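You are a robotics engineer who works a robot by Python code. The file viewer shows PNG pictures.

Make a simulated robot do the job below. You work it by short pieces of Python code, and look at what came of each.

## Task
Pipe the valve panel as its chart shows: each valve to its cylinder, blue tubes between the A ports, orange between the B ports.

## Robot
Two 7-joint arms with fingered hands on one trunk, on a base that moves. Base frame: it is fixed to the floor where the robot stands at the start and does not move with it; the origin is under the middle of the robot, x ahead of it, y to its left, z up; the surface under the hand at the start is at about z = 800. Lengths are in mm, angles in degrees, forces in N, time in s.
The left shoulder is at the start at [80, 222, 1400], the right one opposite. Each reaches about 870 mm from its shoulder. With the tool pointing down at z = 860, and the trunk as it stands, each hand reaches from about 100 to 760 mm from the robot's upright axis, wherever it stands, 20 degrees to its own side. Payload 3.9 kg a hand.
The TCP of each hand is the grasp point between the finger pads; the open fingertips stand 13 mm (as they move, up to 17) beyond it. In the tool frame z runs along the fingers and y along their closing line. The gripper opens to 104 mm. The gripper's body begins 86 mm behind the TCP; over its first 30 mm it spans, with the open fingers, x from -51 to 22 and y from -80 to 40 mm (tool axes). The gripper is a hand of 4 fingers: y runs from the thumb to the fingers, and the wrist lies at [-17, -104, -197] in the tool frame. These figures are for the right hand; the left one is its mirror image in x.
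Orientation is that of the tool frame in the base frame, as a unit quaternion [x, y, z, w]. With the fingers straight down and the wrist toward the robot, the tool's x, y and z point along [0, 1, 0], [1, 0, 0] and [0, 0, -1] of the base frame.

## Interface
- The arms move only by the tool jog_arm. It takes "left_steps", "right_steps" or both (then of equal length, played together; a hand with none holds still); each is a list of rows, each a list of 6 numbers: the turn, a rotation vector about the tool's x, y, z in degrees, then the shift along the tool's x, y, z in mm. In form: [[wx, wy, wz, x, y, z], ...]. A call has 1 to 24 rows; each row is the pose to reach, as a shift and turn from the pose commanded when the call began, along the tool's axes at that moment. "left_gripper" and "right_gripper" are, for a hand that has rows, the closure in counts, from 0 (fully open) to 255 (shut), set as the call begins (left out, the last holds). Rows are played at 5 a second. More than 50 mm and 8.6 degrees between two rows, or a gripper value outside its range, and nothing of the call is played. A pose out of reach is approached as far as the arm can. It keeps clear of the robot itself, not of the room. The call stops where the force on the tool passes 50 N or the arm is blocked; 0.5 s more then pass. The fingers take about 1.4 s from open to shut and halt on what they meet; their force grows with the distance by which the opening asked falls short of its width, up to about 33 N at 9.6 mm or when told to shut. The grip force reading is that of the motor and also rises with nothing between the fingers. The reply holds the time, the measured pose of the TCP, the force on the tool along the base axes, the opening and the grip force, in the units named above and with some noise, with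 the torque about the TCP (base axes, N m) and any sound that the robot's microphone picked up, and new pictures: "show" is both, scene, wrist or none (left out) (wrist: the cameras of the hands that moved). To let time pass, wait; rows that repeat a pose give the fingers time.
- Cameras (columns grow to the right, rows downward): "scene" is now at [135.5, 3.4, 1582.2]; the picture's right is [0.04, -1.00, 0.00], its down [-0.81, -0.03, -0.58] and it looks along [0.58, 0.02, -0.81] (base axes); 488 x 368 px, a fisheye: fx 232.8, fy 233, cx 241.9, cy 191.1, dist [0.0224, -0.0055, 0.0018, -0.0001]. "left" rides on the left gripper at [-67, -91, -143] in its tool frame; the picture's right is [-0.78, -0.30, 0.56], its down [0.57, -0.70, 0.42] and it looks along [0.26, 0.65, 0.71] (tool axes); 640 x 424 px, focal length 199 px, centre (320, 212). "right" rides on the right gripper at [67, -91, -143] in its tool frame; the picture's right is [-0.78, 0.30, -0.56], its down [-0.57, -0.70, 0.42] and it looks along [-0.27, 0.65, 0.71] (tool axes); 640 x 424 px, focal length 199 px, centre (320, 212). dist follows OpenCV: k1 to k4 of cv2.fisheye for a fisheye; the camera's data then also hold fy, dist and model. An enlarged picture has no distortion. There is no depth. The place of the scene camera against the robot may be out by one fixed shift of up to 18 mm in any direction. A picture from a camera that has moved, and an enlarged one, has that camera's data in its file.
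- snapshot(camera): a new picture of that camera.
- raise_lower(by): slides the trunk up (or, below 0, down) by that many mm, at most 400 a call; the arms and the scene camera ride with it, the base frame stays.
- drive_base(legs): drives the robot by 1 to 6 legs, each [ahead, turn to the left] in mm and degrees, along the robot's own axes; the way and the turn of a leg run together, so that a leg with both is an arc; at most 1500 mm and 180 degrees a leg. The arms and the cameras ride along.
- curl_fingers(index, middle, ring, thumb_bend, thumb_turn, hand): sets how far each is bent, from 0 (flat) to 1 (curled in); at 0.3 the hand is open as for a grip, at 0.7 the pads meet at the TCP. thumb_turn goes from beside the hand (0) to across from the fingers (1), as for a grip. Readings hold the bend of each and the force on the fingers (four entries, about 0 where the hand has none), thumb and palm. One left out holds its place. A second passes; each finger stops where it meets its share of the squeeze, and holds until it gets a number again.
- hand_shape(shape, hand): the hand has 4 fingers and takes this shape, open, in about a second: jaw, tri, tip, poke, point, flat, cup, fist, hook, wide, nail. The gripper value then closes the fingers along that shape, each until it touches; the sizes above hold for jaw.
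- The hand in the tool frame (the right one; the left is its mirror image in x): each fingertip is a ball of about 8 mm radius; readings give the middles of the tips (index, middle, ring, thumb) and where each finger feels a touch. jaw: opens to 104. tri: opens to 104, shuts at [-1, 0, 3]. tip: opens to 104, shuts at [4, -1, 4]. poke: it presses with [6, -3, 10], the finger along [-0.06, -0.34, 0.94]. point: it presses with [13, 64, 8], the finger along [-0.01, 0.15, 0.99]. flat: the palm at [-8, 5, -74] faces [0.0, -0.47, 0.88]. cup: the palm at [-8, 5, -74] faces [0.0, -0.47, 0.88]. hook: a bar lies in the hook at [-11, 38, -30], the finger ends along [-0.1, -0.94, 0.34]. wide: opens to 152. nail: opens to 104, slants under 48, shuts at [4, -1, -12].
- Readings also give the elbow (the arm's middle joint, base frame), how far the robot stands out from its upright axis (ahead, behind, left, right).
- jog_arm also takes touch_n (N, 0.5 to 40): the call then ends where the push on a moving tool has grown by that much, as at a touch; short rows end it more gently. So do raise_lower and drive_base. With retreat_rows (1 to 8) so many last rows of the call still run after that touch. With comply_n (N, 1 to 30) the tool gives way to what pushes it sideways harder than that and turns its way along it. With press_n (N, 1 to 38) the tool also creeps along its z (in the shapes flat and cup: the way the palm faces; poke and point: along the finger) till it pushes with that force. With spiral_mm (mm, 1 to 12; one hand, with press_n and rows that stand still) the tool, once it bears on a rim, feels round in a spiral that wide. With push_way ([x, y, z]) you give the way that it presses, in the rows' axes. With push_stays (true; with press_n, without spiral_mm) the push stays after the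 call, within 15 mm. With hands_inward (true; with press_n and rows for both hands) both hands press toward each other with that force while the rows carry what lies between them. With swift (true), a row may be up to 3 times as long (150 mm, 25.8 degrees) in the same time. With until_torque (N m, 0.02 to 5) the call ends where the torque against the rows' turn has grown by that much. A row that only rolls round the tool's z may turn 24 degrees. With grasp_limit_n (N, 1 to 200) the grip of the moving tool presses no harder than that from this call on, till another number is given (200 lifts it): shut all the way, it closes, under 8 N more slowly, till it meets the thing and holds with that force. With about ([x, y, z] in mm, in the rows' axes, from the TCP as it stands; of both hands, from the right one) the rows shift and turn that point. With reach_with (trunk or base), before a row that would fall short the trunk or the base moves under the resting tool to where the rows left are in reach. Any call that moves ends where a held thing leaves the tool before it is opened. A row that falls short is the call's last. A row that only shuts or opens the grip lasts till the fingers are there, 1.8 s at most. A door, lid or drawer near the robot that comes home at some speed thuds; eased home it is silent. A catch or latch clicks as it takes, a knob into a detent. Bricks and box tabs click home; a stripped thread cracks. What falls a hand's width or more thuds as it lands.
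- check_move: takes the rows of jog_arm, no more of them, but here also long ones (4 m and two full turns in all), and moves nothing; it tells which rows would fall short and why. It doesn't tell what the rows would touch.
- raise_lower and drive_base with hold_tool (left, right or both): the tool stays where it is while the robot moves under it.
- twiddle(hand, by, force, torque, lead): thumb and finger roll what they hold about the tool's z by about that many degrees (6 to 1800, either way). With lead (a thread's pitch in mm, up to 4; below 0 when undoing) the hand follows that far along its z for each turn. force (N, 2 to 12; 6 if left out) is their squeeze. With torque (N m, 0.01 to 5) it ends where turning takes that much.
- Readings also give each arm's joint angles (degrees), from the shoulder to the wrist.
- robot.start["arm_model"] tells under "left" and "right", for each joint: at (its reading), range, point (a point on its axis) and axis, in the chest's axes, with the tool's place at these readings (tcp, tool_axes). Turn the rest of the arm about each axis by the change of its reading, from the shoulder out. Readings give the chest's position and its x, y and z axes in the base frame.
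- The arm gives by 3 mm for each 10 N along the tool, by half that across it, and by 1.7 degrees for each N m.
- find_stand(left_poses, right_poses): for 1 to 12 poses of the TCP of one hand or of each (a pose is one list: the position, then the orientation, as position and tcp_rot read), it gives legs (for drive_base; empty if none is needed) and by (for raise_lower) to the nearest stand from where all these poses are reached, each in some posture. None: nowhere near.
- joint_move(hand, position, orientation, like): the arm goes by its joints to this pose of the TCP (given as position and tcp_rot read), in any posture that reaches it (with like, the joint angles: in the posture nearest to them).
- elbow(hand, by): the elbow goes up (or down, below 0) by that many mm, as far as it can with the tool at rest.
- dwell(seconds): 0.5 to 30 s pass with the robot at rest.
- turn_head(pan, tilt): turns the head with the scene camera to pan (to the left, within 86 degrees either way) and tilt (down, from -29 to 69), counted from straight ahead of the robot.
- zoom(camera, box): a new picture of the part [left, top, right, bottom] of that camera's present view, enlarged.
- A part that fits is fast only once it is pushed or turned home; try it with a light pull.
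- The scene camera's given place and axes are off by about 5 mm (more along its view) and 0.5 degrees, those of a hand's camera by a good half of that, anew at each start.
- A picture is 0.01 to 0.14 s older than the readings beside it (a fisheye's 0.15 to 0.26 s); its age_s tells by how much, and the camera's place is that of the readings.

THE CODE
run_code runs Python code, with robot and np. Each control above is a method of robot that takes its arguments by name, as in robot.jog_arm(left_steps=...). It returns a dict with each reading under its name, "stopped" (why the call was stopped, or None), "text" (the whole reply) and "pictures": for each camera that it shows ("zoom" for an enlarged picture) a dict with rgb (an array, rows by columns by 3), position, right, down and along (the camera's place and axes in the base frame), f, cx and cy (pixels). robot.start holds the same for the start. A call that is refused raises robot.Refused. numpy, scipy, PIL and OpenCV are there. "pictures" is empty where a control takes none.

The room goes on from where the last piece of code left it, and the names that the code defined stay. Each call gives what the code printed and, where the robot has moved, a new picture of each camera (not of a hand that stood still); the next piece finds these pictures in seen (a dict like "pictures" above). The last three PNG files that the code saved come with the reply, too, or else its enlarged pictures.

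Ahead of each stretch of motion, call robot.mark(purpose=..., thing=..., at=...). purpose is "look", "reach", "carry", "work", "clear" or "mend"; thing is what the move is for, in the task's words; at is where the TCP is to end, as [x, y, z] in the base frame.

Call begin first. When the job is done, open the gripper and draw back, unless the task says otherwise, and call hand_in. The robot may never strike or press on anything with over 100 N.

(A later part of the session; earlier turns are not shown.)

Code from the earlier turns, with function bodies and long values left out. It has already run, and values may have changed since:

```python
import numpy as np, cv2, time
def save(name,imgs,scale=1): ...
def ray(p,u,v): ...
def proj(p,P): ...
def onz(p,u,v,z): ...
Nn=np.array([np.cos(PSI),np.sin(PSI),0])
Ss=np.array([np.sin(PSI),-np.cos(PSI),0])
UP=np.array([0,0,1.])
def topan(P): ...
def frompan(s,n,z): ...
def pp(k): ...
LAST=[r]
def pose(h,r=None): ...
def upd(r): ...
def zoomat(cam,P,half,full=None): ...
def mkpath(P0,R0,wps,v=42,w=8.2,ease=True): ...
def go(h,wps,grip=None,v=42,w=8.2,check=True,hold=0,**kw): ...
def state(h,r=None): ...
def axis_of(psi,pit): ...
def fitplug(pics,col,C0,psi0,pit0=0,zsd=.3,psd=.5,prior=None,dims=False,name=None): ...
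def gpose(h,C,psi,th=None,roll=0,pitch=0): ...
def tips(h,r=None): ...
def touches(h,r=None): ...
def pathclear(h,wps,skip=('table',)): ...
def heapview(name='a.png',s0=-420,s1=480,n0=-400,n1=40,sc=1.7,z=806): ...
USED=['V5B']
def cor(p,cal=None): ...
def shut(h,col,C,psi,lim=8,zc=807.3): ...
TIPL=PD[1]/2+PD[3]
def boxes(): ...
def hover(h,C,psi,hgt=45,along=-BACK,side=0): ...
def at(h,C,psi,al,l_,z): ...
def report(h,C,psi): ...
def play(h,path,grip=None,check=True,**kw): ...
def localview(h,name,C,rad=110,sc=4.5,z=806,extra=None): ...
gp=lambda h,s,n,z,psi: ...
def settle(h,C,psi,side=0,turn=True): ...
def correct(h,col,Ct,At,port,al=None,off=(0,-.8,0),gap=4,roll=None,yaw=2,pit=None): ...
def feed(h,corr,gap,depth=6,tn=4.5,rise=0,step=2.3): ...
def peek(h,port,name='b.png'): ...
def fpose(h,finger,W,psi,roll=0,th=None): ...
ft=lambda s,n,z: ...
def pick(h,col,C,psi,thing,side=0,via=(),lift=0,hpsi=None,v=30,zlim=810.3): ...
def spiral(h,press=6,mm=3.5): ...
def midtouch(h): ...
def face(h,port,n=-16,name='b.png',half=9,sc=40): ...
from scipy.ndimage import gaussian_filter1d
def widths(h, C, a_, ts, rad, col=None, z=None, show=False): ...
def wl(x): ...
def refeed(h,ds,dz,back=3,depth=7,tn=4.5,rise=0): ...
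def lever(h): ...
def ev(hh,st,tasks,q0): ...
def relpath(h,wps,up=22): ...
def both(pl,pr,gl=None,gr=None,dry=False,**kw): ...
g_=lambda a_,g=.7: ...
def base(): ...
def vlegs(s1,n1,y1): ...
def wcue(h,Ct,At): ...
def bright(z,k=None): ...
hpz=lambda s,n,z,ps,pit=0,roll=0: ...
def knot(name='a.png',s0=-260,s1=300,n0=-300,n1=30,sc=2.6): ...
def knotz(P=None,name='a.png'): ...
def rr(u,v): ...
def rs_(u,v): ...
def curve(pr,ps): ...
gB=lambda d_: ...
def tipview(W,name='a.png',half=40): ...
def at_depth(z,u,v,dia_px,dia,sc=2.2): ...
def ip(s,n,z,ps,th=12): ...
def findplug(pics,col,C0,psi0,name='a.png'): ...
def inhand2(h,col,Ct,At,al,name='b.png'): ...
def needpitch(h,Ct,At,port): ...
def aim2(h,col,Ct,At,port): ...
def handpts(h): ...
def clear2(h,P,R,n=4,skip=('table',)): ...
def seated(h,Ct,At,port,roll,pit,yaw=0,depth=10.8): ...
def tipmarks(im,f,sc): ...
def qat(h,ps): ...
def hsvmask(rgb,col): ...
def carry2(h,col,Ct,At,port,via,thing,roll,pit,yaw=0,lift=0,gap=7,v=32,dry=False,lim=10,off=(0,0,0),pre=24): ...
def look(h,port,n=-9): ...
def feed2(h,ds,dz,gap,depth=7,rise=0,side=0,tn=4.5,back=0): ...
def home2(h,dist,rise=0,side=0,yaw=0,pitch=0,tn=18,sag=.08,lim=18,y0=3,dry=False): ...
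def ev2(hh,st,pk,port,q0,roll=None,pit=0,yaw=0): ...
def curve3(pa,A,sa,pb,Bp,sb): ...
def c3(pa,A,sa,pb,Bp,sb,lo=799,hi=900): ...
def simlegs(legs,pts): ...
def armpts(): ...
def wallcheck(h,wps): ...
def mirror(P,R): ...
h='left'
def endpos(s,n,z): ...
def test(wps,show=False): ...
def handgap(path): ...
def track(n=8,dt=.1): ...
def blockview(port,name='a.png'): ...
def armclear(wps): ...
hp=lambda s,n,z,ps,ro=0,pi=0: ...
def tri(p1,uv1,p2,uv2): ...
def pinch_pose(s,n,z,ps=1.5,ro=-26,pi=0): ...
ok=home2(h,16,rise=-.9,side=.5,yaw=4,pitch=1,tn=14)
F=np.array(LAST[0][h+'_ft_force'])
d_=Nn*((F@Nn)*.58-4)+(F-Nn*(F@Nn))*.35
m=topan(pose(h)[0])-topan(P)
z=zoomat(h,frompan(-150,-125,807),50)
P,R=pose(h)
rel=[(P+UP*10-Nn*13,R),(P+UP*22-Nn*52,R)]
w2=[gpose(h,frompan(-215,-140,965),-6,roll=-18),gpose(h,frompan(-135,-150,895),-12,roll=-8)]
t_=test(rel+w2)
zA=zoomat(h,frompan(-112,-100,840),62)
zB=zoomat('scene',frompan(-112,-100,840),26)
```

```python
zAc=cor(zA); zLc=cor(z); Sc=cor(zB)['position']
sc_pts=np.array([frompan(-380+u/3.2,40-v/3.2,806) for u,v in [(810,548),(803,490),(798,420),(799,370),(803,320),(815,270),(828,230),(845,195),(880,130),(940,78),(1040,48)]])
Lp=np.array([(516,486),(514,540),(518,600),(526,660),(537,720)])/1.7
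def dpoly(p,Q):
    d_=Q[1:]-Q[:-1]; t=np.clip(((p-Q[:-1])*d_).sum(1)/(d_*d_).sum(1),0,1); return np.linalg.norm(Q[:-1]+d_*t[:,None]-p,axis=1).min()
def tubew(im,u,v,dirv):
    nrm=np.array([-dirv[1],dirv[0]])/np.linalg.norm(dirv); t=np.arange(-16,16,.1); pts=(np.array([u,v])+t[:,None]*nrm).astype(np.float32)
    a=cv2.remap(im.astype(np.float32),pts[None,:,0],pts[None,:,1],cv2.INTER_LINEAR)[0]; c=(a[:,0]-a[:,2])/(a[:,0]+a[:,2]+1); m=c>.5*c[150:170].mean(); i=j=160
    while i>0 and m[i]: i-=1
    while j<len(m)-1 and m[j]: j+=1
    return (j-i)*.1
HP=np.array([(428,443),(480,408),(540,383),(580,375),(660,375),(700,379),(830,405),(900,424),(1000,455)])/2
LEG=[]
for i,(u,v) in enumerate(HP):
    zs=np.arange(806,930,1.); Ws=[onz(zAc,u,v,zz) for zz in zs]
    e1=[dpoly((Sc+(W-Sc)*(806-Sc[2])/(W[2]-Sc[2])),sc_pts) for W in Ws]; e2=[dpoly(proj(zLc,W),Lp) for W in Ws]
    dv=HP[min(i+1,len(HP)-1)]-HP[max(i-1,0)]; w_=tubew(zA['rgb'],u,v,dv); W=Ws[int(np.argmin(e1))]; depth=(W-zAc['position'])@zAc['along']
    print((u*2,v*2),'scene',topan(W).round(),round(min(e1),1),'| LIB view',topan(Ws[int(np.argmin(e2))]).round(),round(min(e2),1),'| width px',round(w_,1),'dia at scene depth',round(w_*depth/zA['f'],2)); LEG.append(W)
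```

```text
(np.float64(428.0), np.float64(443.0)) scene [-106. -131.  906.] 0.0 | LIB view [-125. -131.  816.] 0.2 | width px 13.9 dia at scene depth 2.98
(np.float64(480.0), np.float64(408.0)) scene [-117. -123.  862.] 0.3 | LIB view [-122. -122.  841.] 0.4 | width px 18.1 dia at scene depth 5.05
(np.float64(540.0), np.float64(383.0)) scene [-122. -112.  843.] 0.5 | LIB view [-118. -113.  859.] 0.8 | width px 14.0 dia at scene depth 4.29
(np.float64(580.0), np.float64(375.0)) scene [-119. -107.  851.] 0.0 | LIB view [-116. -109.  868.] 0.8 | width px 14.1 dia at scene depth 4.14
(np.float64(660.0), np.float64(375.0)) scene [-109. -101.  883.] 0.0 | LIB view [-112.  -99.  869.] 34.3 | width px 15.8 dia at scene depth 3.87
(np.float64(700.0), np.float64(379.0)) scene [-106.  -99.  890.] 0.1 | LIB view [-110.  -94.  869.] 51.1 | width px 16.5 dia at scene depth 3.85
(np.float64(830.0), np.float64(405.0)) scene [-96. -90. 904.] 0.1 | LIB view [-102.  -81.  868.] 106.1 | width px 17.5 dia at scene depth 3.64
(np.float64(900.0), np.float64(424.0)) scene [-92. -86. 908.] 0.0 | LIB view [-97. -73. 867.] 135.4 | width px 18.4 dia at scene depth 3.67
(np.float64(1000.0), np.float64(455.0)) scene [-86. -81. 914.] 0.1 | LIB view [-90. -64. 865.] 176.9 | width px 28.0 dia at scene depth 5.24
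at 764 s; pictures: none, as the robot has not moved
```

```python
W=frompan(-119,-116,852)
wps=[gpose(h,frompan(-124,-136,864),-14,roll=-6),gpose(h,W,-15,roll=-5)]
print(test(wps),pathclear(h,wps))
r=go(h,wps,grip=208,v=16); state(h); print([topan(t).round(1).tolist() for t in tips(h)[[0,3]]])
zA=zoomat(h,W,40); zAc=cor(zA); im=g_(zA['rgb']).copy()
for t in tips(h)[[0,3]]: cv2.circle(im,tuple(int(x) for x in proj(zAc,t)),3,(0,255,0),1)
cv2.circle(im,tuple(int(x) for x in proj(zAc,W)),3,(255,0,255),1)
save('a.png',[im],2); print(zA['f'],(W-zAc['position'])@zAc['along'])
```

```text
(3, 26.971883269532924, 'ok') (64.7, 'cam', 'plugCLA')
t 766.0 tcp [-121.  -115.1  836.1] F(s,n,z) [0.2 0.7 0.2] w 19.2 gf 0.0 ff [0.0, 0.0, 0.0, 0.1, 0.1, 0.0]
  tips [[-9.3, 17.9, -11.3], [11.5, -3.8, -45.0], [29.8, -7.2, -53.7], [-1.1, -18.1, -13.0]] q [-20  14 -10  99 -21 -85 146] elbow [-219.9 -483.3 1107.8]
  | left joints allow a turn about the tool's z of: [240.0, -90.0]
[[-141.0, -110.6, 846.8], [-105.1, -118.1, 851.5]]
1053.5 164.20077366378266
at 766 s; pictures: scene, left, a.png
```

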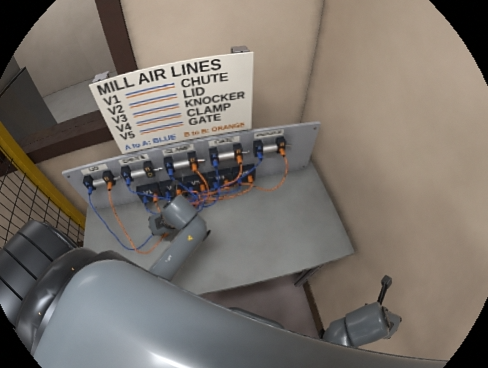

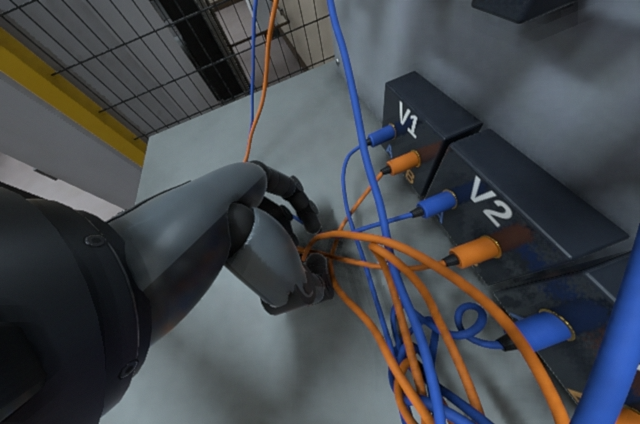

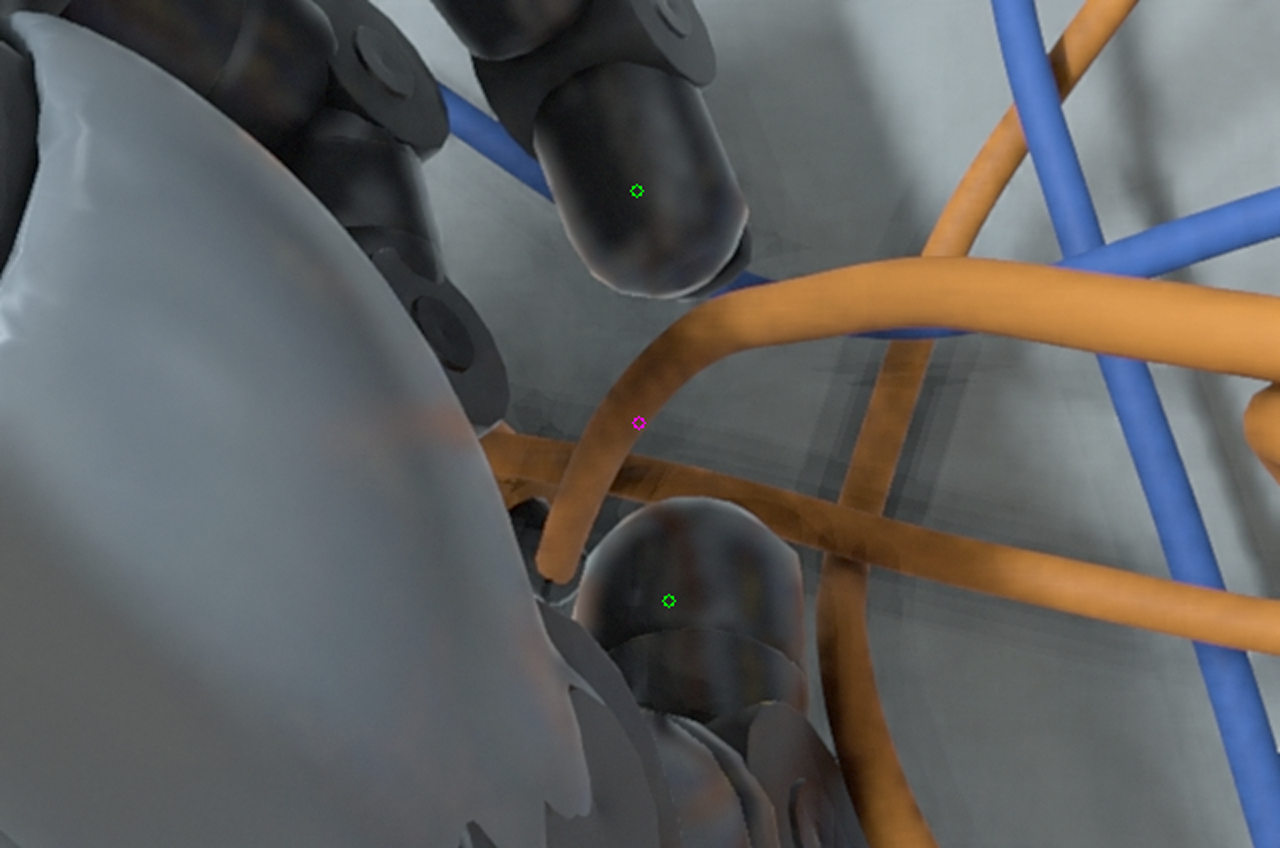

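```python
P,R=pose(h); d_=-axis_of(-15,0)*2.5
r=upd(robot.jog_arm(**{h+'_steps':[np.r_[0,0,0,R.T@d_].tolist()]*5,h+'_gripper':255},grasp_limit_n=10)); state(h); print(touches(h))
zA=zoomat(h,W,40); save('a.png',[g_(zA['rgb'])],1.6)
```

```text
t 767.5 tcp [-121.  -115.7  835.8] F(s,n,z) [-0.1 -0.4 -0.4] w 0.4 gf 10.1 ff [0.0, 0.0, 0.0, 0.1, 0.0, 0.0]
  tips [[-6.4, 3.9, -11.5], [11.3, -2.7, -47.1], [30.0, -6.7, -55.2], [-0.5, -9.6, -12.7]] q [-21  14 -10  99 -22 -85 146] elbow [-220.4 -487.  1109.3]
  | left joints allow a turn about the tool's z of: [240.0, -80.0]
None
at 768 s; pictures: scene, left, a.png
```

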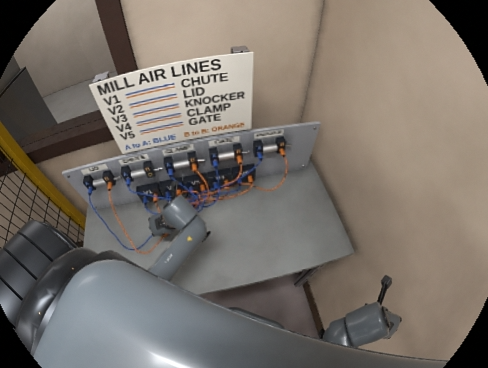

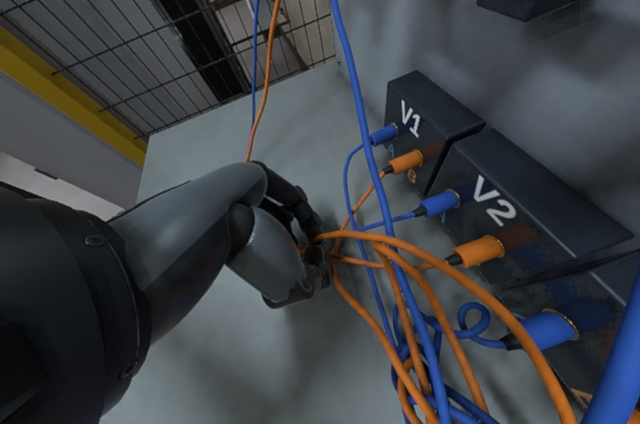

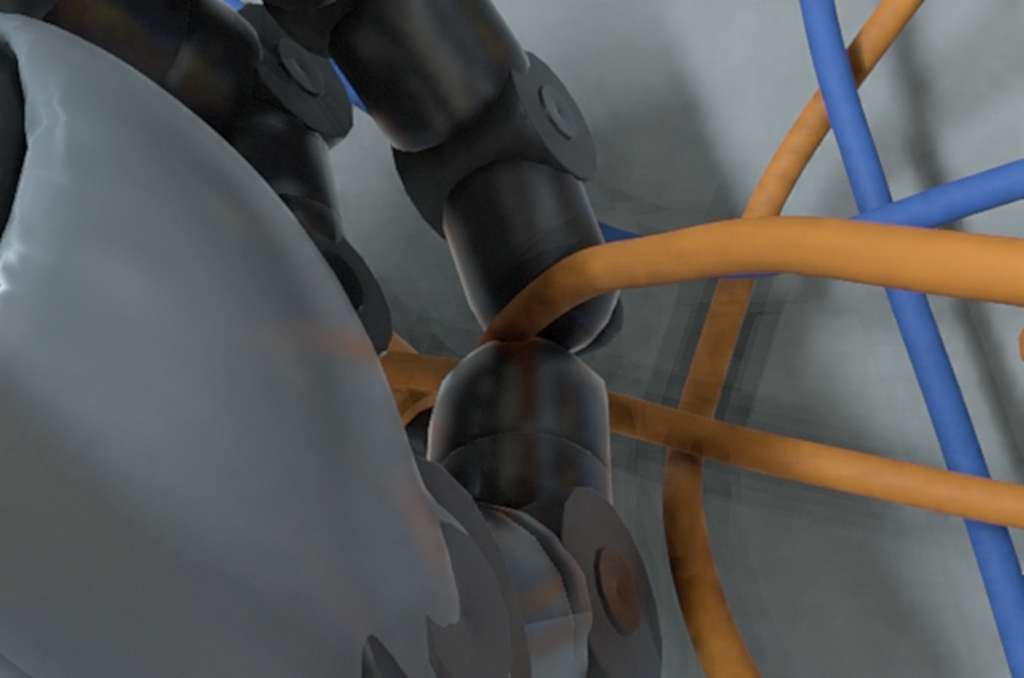

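```python
P,R=pose(h); d_=-axis_of(-15,0)*3.8+UP*2.6
robot.mark(purpose='mend',thing='orange tube from V1 B: pinch missed',at=(P+d_).tolist())
r=upd(robot.jog_arm(**{h+'_steps':[np.r_[0,0,0,R.T@d_].tolist()]*2,h+'_gripper':226})); state(h); print(topan(pose(h)[0])-topan(P))
zA=zoomat(h,W,40); zAc=cor(zA); im=g_(zA['rgb']).copy()
for t in tips(h)[[0,3]]: cv2.circle(im,tuple(int(x) for x in proj(zAc,t)),3,(0,255,0),1); print((t-zAc['position'])@zAc['along'])
save('a.png',[im],2)
```

```text
t 768.5 tcp [-121.8 -118.3  838.2] F(s,n,z) [-0.4  0.9  0.5] w 10.1 gf 0.0 ff [0.1, 0.1, 0.0, 0.0, 0.0, 0.1]
  tips [[-8.4, 13.3, -12.1], [10.5, -4.6, -46.0], [30.7, -7.3, -54.4], [-0.8, -13.6, -13.3]] q [-22  14 -10 100 -22 -86 146] elbow [-218.3 -488.2 1105.1]
  | left joints allow a turn about the tool's z of: [240.0, -80.0]
[-0.8 -2.6  2.4]
175.39502522399852
159.1681111500699
at 768 s; pictures: scene, left, a.png
```

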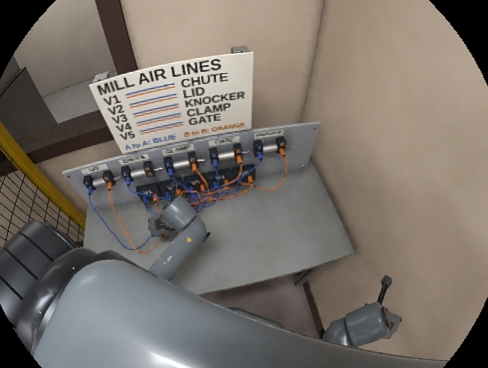

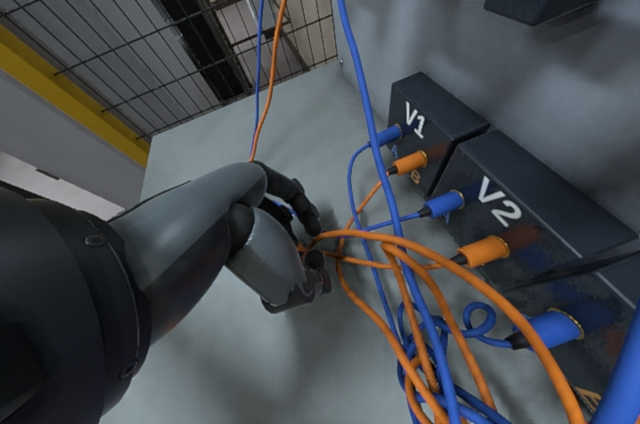

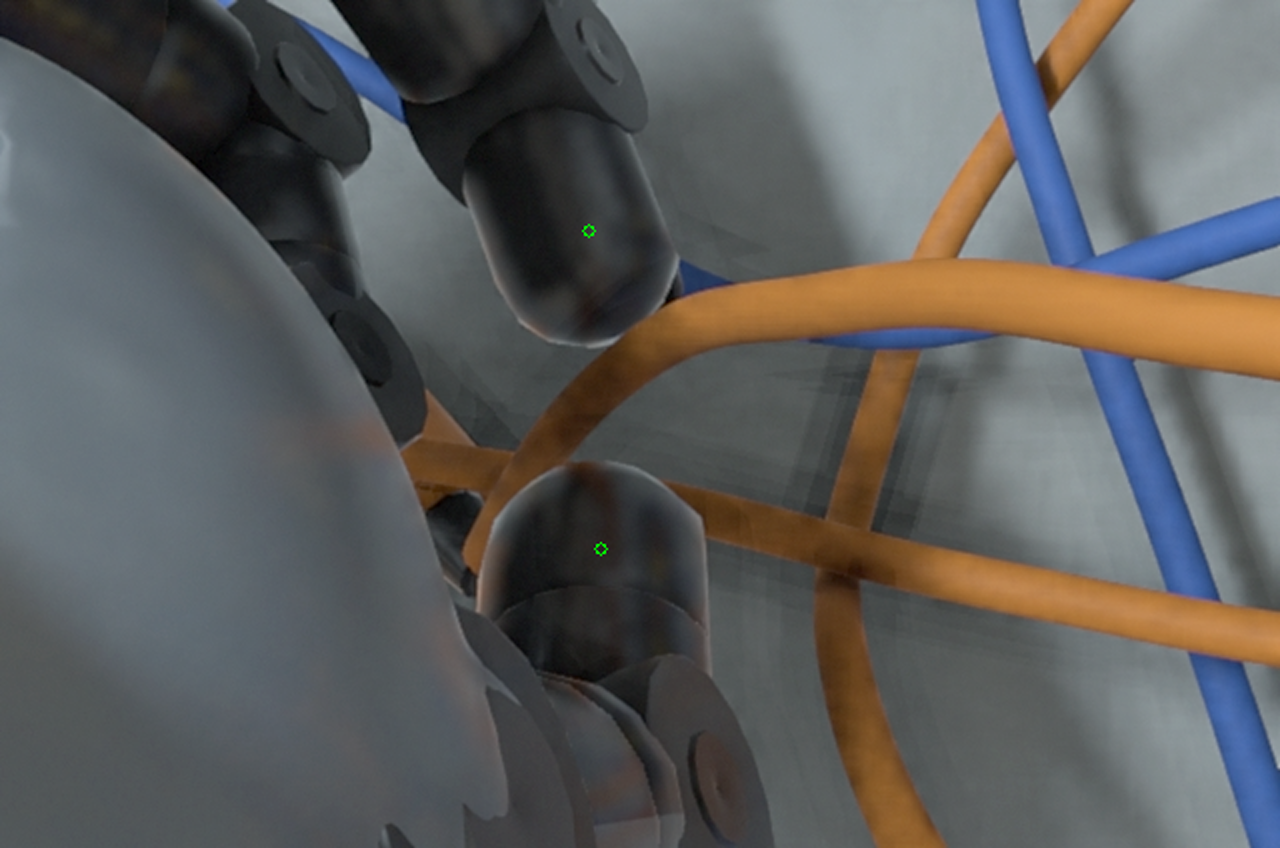

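```python
def tubew2(im,u,v,dirv,half=22):
    dirv=np.array(dirv,float)/np.linalg.norm(dirv); nrm=np.array([-dirv[1],dirv[0]]); t=np.arange(-half,half,.1); pr=0
    for k in(-2,-1,0,1,2):
        pts=(np.array([u,v])+dirv*k+t[:,None]*nrm).astype(np.float32); a=cv2.remap(im.astype(np.float32),pts[None,:,0],pts[None,:,1],cv2.INTER_CUBIC)[0]; pr=pr+a/5
    g=np.linalg.norm(gaussian_filter1d(pr,6,axis=0,order=1),axis=1); c=(pr[:,0]-pr[:,2])/(pr[:,0]+pr[:,2]+1); m=c>.45*c[len(t)//2]; i=j=len(t)//2
    while i>0 and m[i]: i-=1
    while j<len(t)-1 and m[j]: j+=1
    i=max(i-25,0)+np.argmax(g[max(i-25,0):i+25]); j=j-25+np.argmax(g[j-25:j+25]); return (j-i)*.1,np.array([u,v])+nrm*(t[i]+t[j])/2
T=tips(h)[[0,3]]; mid=T.mean(0)
for u,v,dv in [(553,435,(1,-1.1)),(575,411,(1,-.95)),(600,388,(1,-.85)),(690,326,(1,-.45)),(780,308,(1,-.15)),(1200,327,(1,.1))]:
    w_,c=tubew2(zA['rgb'],u/2,v/2,dv); o,d=ray(zAc,*c)
    for dia in(4.0,):
        dep=dia*zA['f']/w_; Wp=o+d*dep/(d@zAc['along']); print((u,v),round(w_,1),round(dep),topan(Wp),'from tips mid',topan(Wp)-topan(mid))
w_,c=tubew2(zA['rgb'],1250/2,632/2,(1,.2)); print('O2 near V2B',w_,w_*((pp('V2B')-Nn*55-UP*12-zAc['position'])@zAc['along'])/zA['f'])
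w_,c=tubew2(zA['rgb'],868/2,450/2,(.25,-1)); print('O1 on table',w_,w_*((onz(zAc,*c,803)-zAc['position'])@zAc['along'])/zA['f'])
```

```text
(553, 435) 23.6 179 [-125.9 -124.3  839.6] from tips mid [ -2.   -6.  -11.9]
(575, 411) 24.6 171 [-124.1 -121.1  847. ] from tips mid [-0.2 -2.8 -4.6]
(600, 388) 25.1 168 [-123.7 -118.2  850.7] from tips mid [ 0.2  0.1 -0.9]
(690, 326) 29.4 143 [-115.3 -108.6  874. ] from tips mid [ 8.6  9.7 22.5]
(780, 308) 29.3 144 [-114.5 -102.4  872.9] from tips mid [ 9.4 15.9 21.4]
(1200, 327) 39.3 107 [-92.2 -82.9 901.9] from tips mid [31.7 35.4 50.3]
O2 near V2B 26.8 3.7006165483534517
O1 on table 22.8 4.551869307285755
at 768 s; pictures: none, as the robot has not moved
```

```python
r=upd(robot.jog_arm(**{h+'_steps':[[0]*6]*2,h+'_gripper':255},grasp_limit_n=9)); state(h); print(touches(h))
zA=zoomat(h,W,40); save('a.png',[g_(zA['rgb'])],1.6)
```

```text
t 769.8 tcp [-121.7 -118.1  838.2] F(s,n,z) [ 0.3  0.2 -0.3] w 0.0 gf 8.7 ff [0.1, 0.0, 0.0, 0.0, 0.0, 0.1]
  tips [[-8.0, 6.4, -11.3], [11.2, -3.0, -48.5], [29.8, -6.9, -57.0], [-1.0, -8.1, -12.5]] q [-22  14 -10 100 -22 -86 146] elbow [-218.3 -488.2 1105.1]
  | left joints allow a turn about the tool's z of: [240.0, -80.0]
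None
at 770 s; pictures: scene, left, a.png
```

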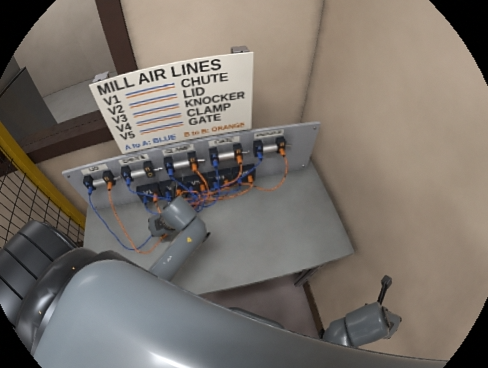

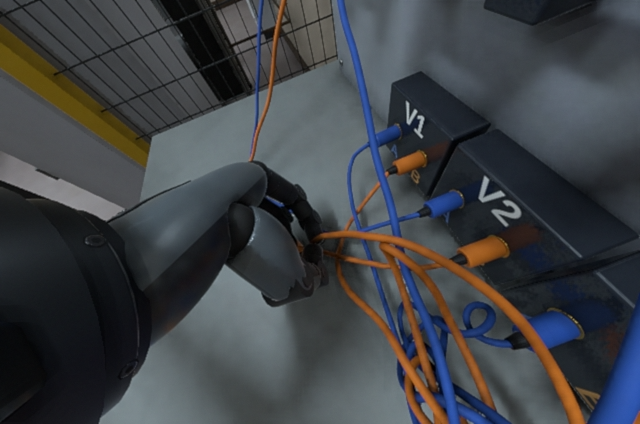

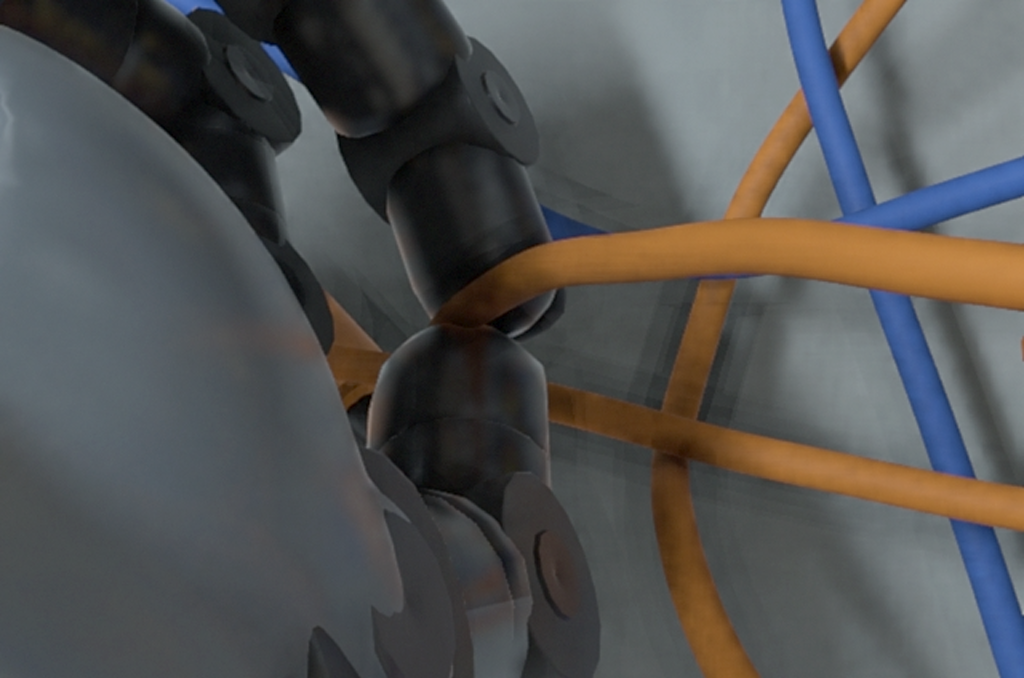

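```python
P,R=pose(h); PC=R.T@(tips(h)[[0,3]].mean(0)-P)
def tube_pose(s,n,z,ps=-15,ro=-5):
    R_=gpose(h,W,ps,roll=ro)[1]; return frompan(s,n,z)-R_@PC,R_
robot.mark(purpose='mend',thing='orange tube from V1 B: draw its plug out from under the other tube',at=tube_pose(-20,-235,895)[0].tolist())
r=go(h,[tube_pose(-88,-146,856,-18)],grip=255,v=16,grasp_limit_n=12); state(h); print(touches(h))
zA=zoomat(h,frompan(-100,-140,830),60); save('a.png',[g_(zA['rgb'])],1.8)
```

```text
t 771.0 tcp [ -89.  -146.9  843.5] F(s,n,z) [0.9 0.5 0. ] w 0.0 gf 11.7 ff [0.0, 0.0, 0.1, 0.1, 0.1, 0.0]
  tips [[-8.6, 5.1, -12.1], [11.4, -1.6, -57.6], [30.5, -4.9, -64.3], [-0.1, -7.9, -14.6]] q [-24  12 -15 103 -27 -86 146] elbow [-216.1 -507.5 1106.6]
  | left joints allow a turn about the tool's z of: [240.0, -70.0]
None
at 771 s; pictures: scene, left, a.png
```

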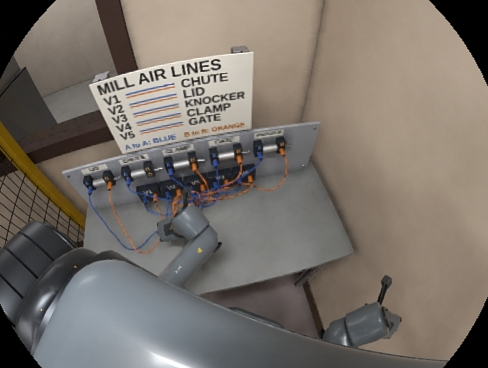

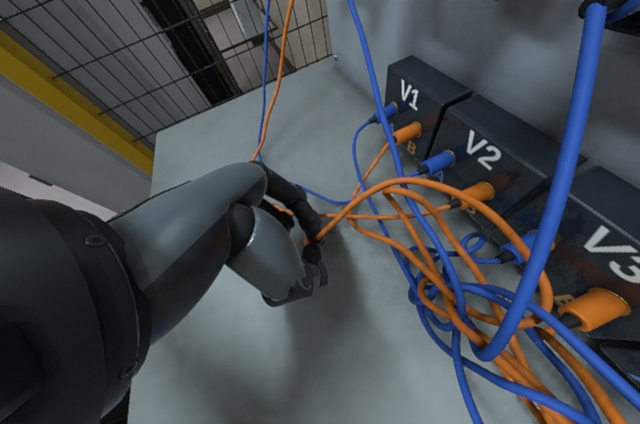

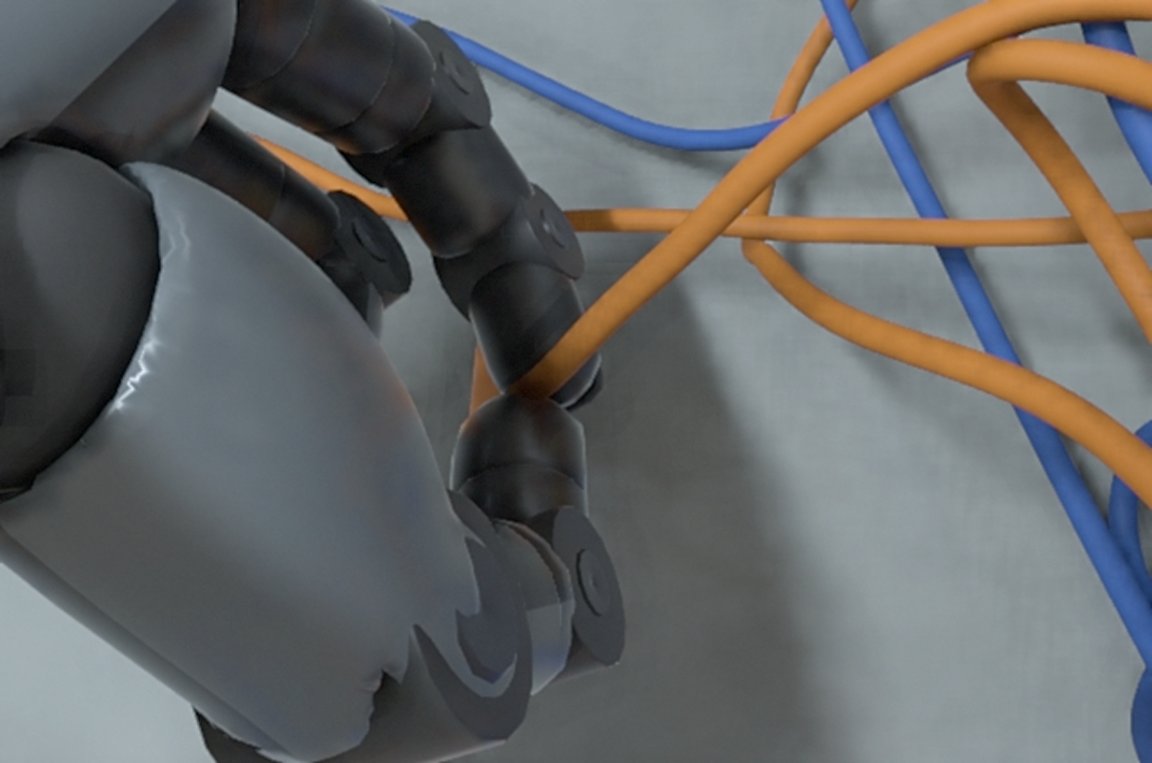

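```python
wps=[tube_pose(-52,-195,880,-24),tube_pose(-15,-238,899,-30)]
print(test(wps)); r=go(h,wps,grip=255,v=20,grasp_limit_n=12); state(h); print(touches(h))
Wc=frompan(-20,-235,840); zA=zoomat(h,Wc,60); zB=zoomat('scene',Wc,30); save('a.png',[g_(zA['rgb']),g_(zB['rgb'])],1.4)
```

```text
(4, 22.8844816943554, 'ok')
t 773.0 tcp [ -11.6 -238.3  886.4] F(s,n,z) [-0.7  0.2 -1.2] w 0.0 gf 12.1 ff [0.0, 0.0, 0.0, 0.0, 0.0, 0.1]
  tips [[-8.6, 5.1, -12.1], [11.4, -1.6, -57.6], [30.5, -4.9, -64.3], [-0.1, -7.9, -14.6]] q [-32  12 -33 115 -37 -92 147] elbow [-231.6 -548.2 1122.2]
  | left joints allow a turn about the tool's z of: [230.0, -40.0]
None
at 773 s; pictures: scene, left, a.png
```

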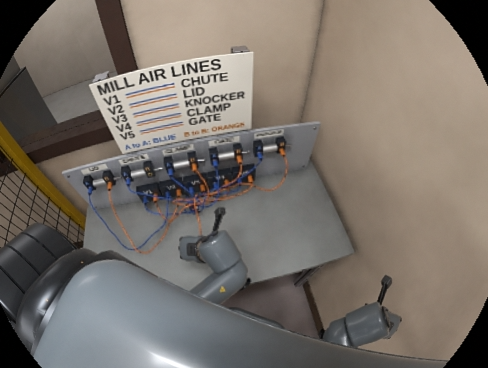

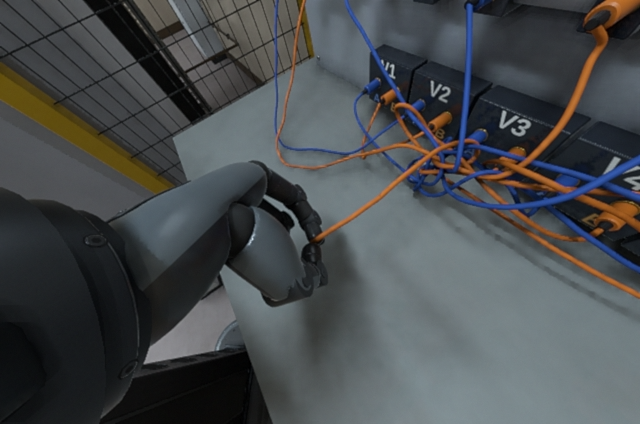

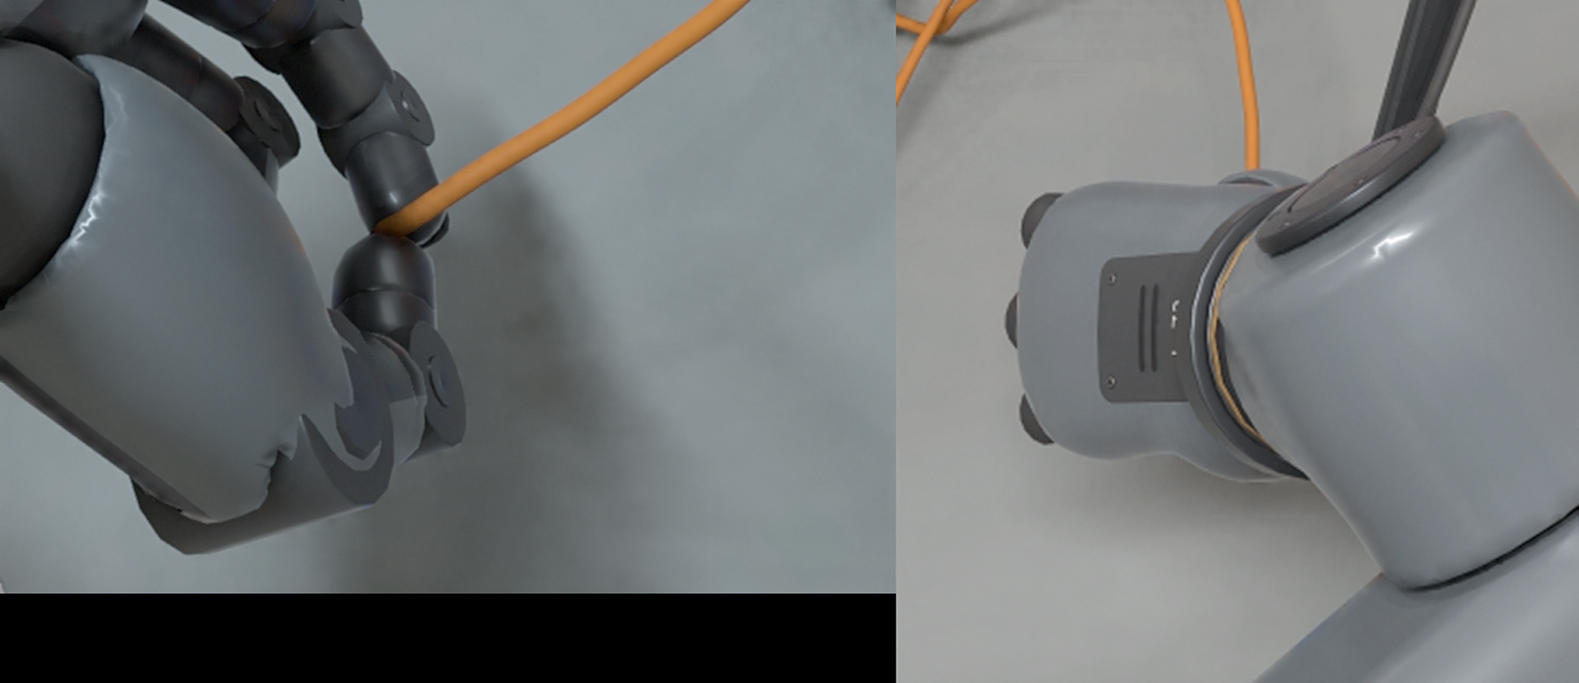

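```python
wps=[tube_pose(-22,-236,880,-31),tube_pose(-58,-222,846,-33),tube_pose(-100,-207,830,-35,-3)]
print(test(wps)); r=go(h,wps,grip=255,v=16,grasp_limit_n=12); state(h); print(touches(h))
Wc=frompan(-55,-222,807); zA=zoomat(h,Wc,70); zB=zoomat('scene',Wc,30); save('a.png',[g_(zA['rgb']),g_(zB['rgb'])],1.4)
```

```text
(4, 25.71729309522499, 'ok')
t 775.3 tcp [ -99.4 -206.8  816.9] F(s,n,z) [-0.5 -0.4  0.4] w 0.0 gf 12.4 ff [0.0, 0.0, 0.1, 0.1, 0.1, 0.0]
  tips [[-8.6, 5.1, -12.1], [11.4, -1.6, -57.6], [30.5, -4.9, -64.3], [-0.1, -7.9, -14.6]] q [-35  22 -26 106 -30 -74 148] elbow [-282.2 -530.3 1145.9]
  | left joints allow a turn about the tool's z of: [190.0, -90.0]
None
at 775 s; pictures: scene, left, a.png
```

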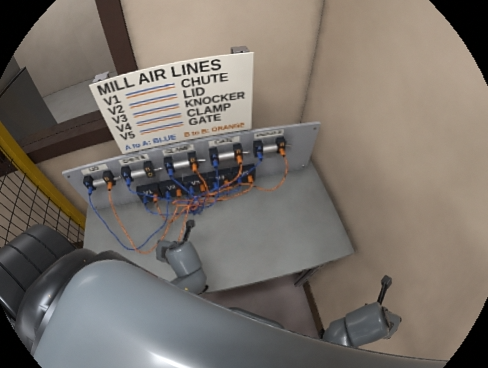

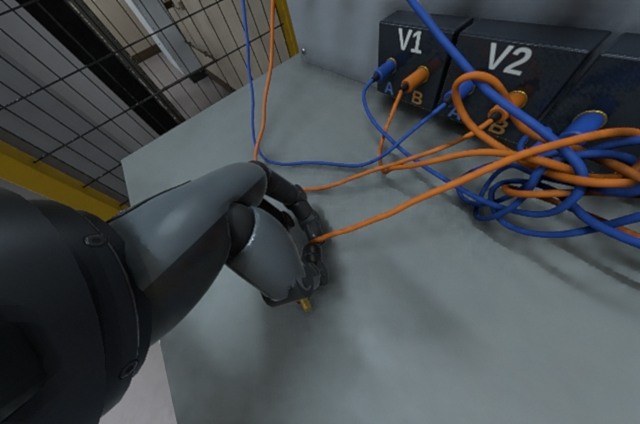

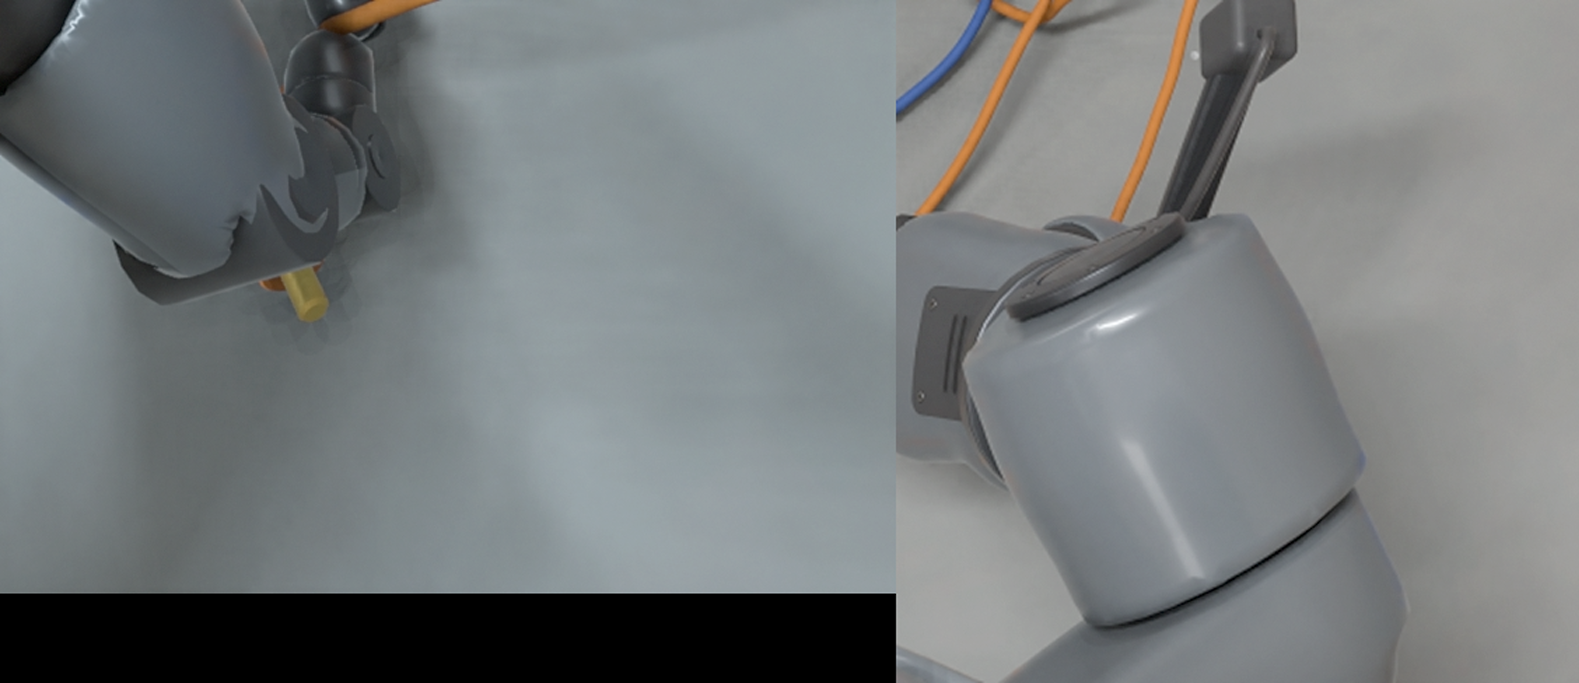

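```python
zAc=cor(zA); T_=onz(zAc,313/1.4,310/1.4,807); F_=onz(zAc,293/1.4,270/1.4,807); a_=(T_-F_)/np.linalg.norm(T_-F_); psi=np.degrees(np.arctan2(-a_@Ss,a_@Nn)); C=T_-a_*TIPL; print(topan(C),psi)
TH=23; P,R=pose(h)
w2=[gpose(h,frompan(-88,-218,866),-60),hover(h,C,psi,48)]
print(test([(P+UP*18,R)]+w2))
robot.mark(purpose='reach',thing='orange tube from V1 B (plug for CHUTE B)',at=gpose(h,C,psi)[0].tolist())
pa=[(P,R),(P+UP*3,R),(P+UP*16-Nn*3,R)]; pa+=mkpath(*pa[-1],w2,v=30)
r=play(h,pa,grip=202); state(h)
C,psi=findplug([zoomat(h,C,50)],'O',C,psi,name='b.png'); report(h,C,psi)
localview(h,'a.png',C,rad=85,sc=5.6,extra=tipmarks)
```

```text
[ -92.7 -240.9  807. ] -97.78674569060982
(9, 12.825079318828443, 'ok')
t 778.9 tcp [-101.4 -260.4  840.2] F(s,n,z) [ 0.9 -0.2 -0.8] w 22.1 gf 0.1 ff [0.1, 0.0, 0.1, 0.0, 0.0, 0.0]
  tips [[-8.2, 17.0, -12.5], [10.9, -4.2, -46.4], [29.9, -5.8, -54.2], [-0.1, -20.0, -13.7]] q [-50  52 -27 110 -50 -28 140] elbow [-392.  -492.1 1257.4]
  | left joints allow a turn about the tool's z of: [10.0, -130.0]
plug [ -92.4 -234.   806.9] -137.9 10.3
tips z [853.5 854.4] lat [-11.9 -39.3] along [ 0.2 26.4] None [0.1, 0.0, 0.1, 0.0, 0.0, 0.0]
at 779 s; pictures: scene, left, b.png, a.png
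```

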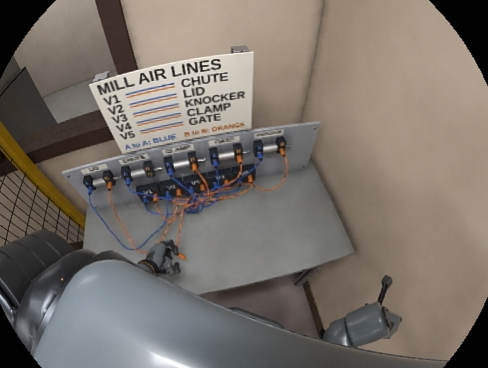

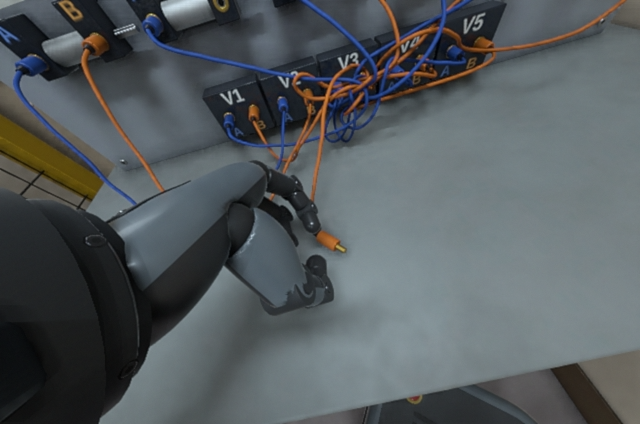

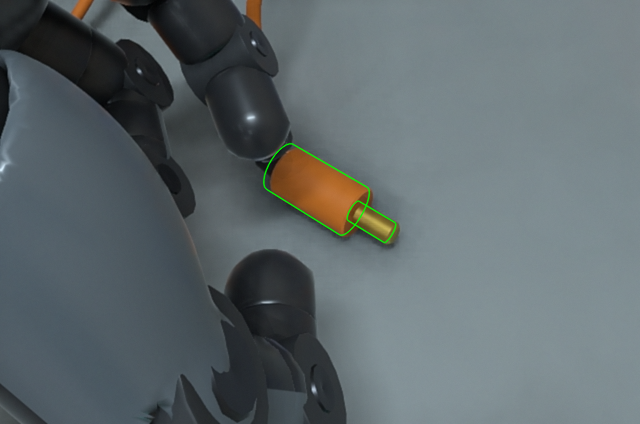

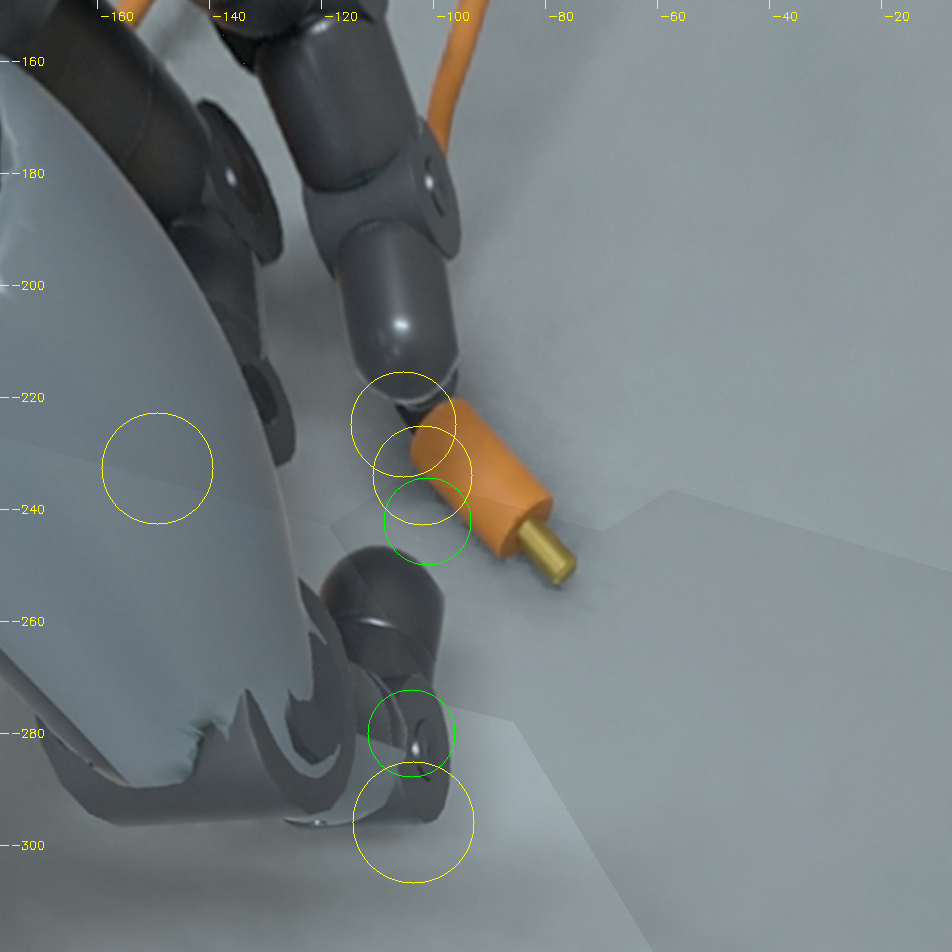

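```python
TH=22
wps=[at(h,C,psi+14,-6,-12,843),at(h,C,psi,-5,-2,825)]; print(test(wps+[gpose(h,C,psi)]))
r=go(h,wps,grip=202,v=18); state(h)
z=zoomat(h,C,40); x=fitplug([z],'O',C,psi,name='b.png'); print(topan(x[0]),x[1:]); C,psi=x[0],x[1]; report(h,C,psi)
```

```text
(7, 16.228830961570104, 'ok')
t 780.7 tcp [ -96.9 -229.3  813.7] F(s,n,z) [-0.4  0.1 -0.1] w 22.1 gf 0.1 ff [0.0, 0.1, 0.0, 0.0, 0.1, 0.1]
  tips [[-8.2, 17.0, -12.5], [10.9, -4.2, -46.4], [29.9, -5.8, -54.2], [-0.1, -20.0, -13.7]] q [-39  52 -18  93 -64  13 128] elbow [-380.3 -450.3 1233.6]
  | left joints allow a turn about the tool's z of: [360.0, -10.0]
[ -92.1 -236.7  806.9] (np.float64(-137.35371588106986), np.float64(0.17716624980146156), np.float64(160.43105033081667))
tips z [827. 828.] lat [ 19.8 -18. ] along [-10.7  -8.5] None [0.0, 0.1, 0.0, 0.0, 0.1, 0.1]
at 781 s; pictures: scene, left, b.png
```

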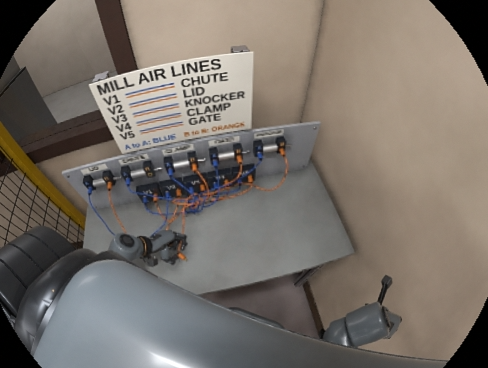

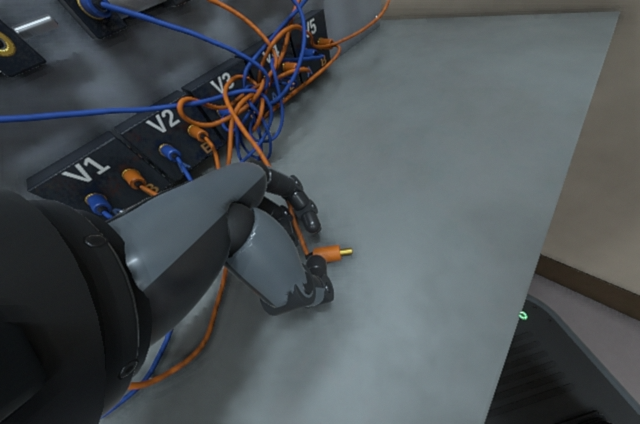

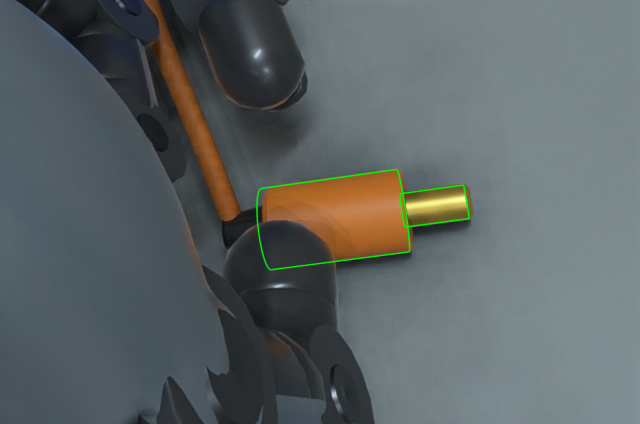

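```python
z_=settle(h,C+axis_of(psi,0)*2.5,psi,side=0)
print(z_)
if z_<810.6:
    Ct,At,C,psi=shut(h,'O',C,psi)
    print('pinch at',(midtouch(h)-C)@axis_of(psi,0))
```

```text
STOPPED: stopped in row 7 (left hand): the force on the tool changed by as much as was asked; the commanded pose now lies on the row's line, as far along as the tool got
tips z [808.9 809.5] lat [ 17.2 -20.1] along [-6.3 -2.7] [None, None, None, [-105.6, -243.8, 801.1]] [0.0, 0.0, 0.0, 0.1, 0.6, 0.0]
809.3267950951847
t 784.6 tcp [ -94.  -235.5  795.1] F(s,n,z) [-0.5 -2.1  2.9] w 8.7 gf 7.8 ff [7.1, 0.1, 0.1, 0.0, 8.8, 0.0]
  tips [[-7.9, 8.9, -12.5], [11.1, -2.8, -55.9], [29.8, -6.5, -63.4], [-0.1, -14.6, -13.9]] q [-38  49 -19  90 -64  13 124] elbow [-370.8 -459.1 1216.2]
  | left joints allow a turn about the tool's z of: [310.0, -10.0]
[[-88.9, -231.4, 807.6], None, None, [-101.1, -238.9, 808.0]]
plug [ -93.  -236.1  807.3] -129.8 87.1
[ -5.5  -0.9 -10.9] [-0.917, -0.137, 0.374]
pinch at -2.1345486170816246
at 785 s; pictures: scene, left, b.png
```

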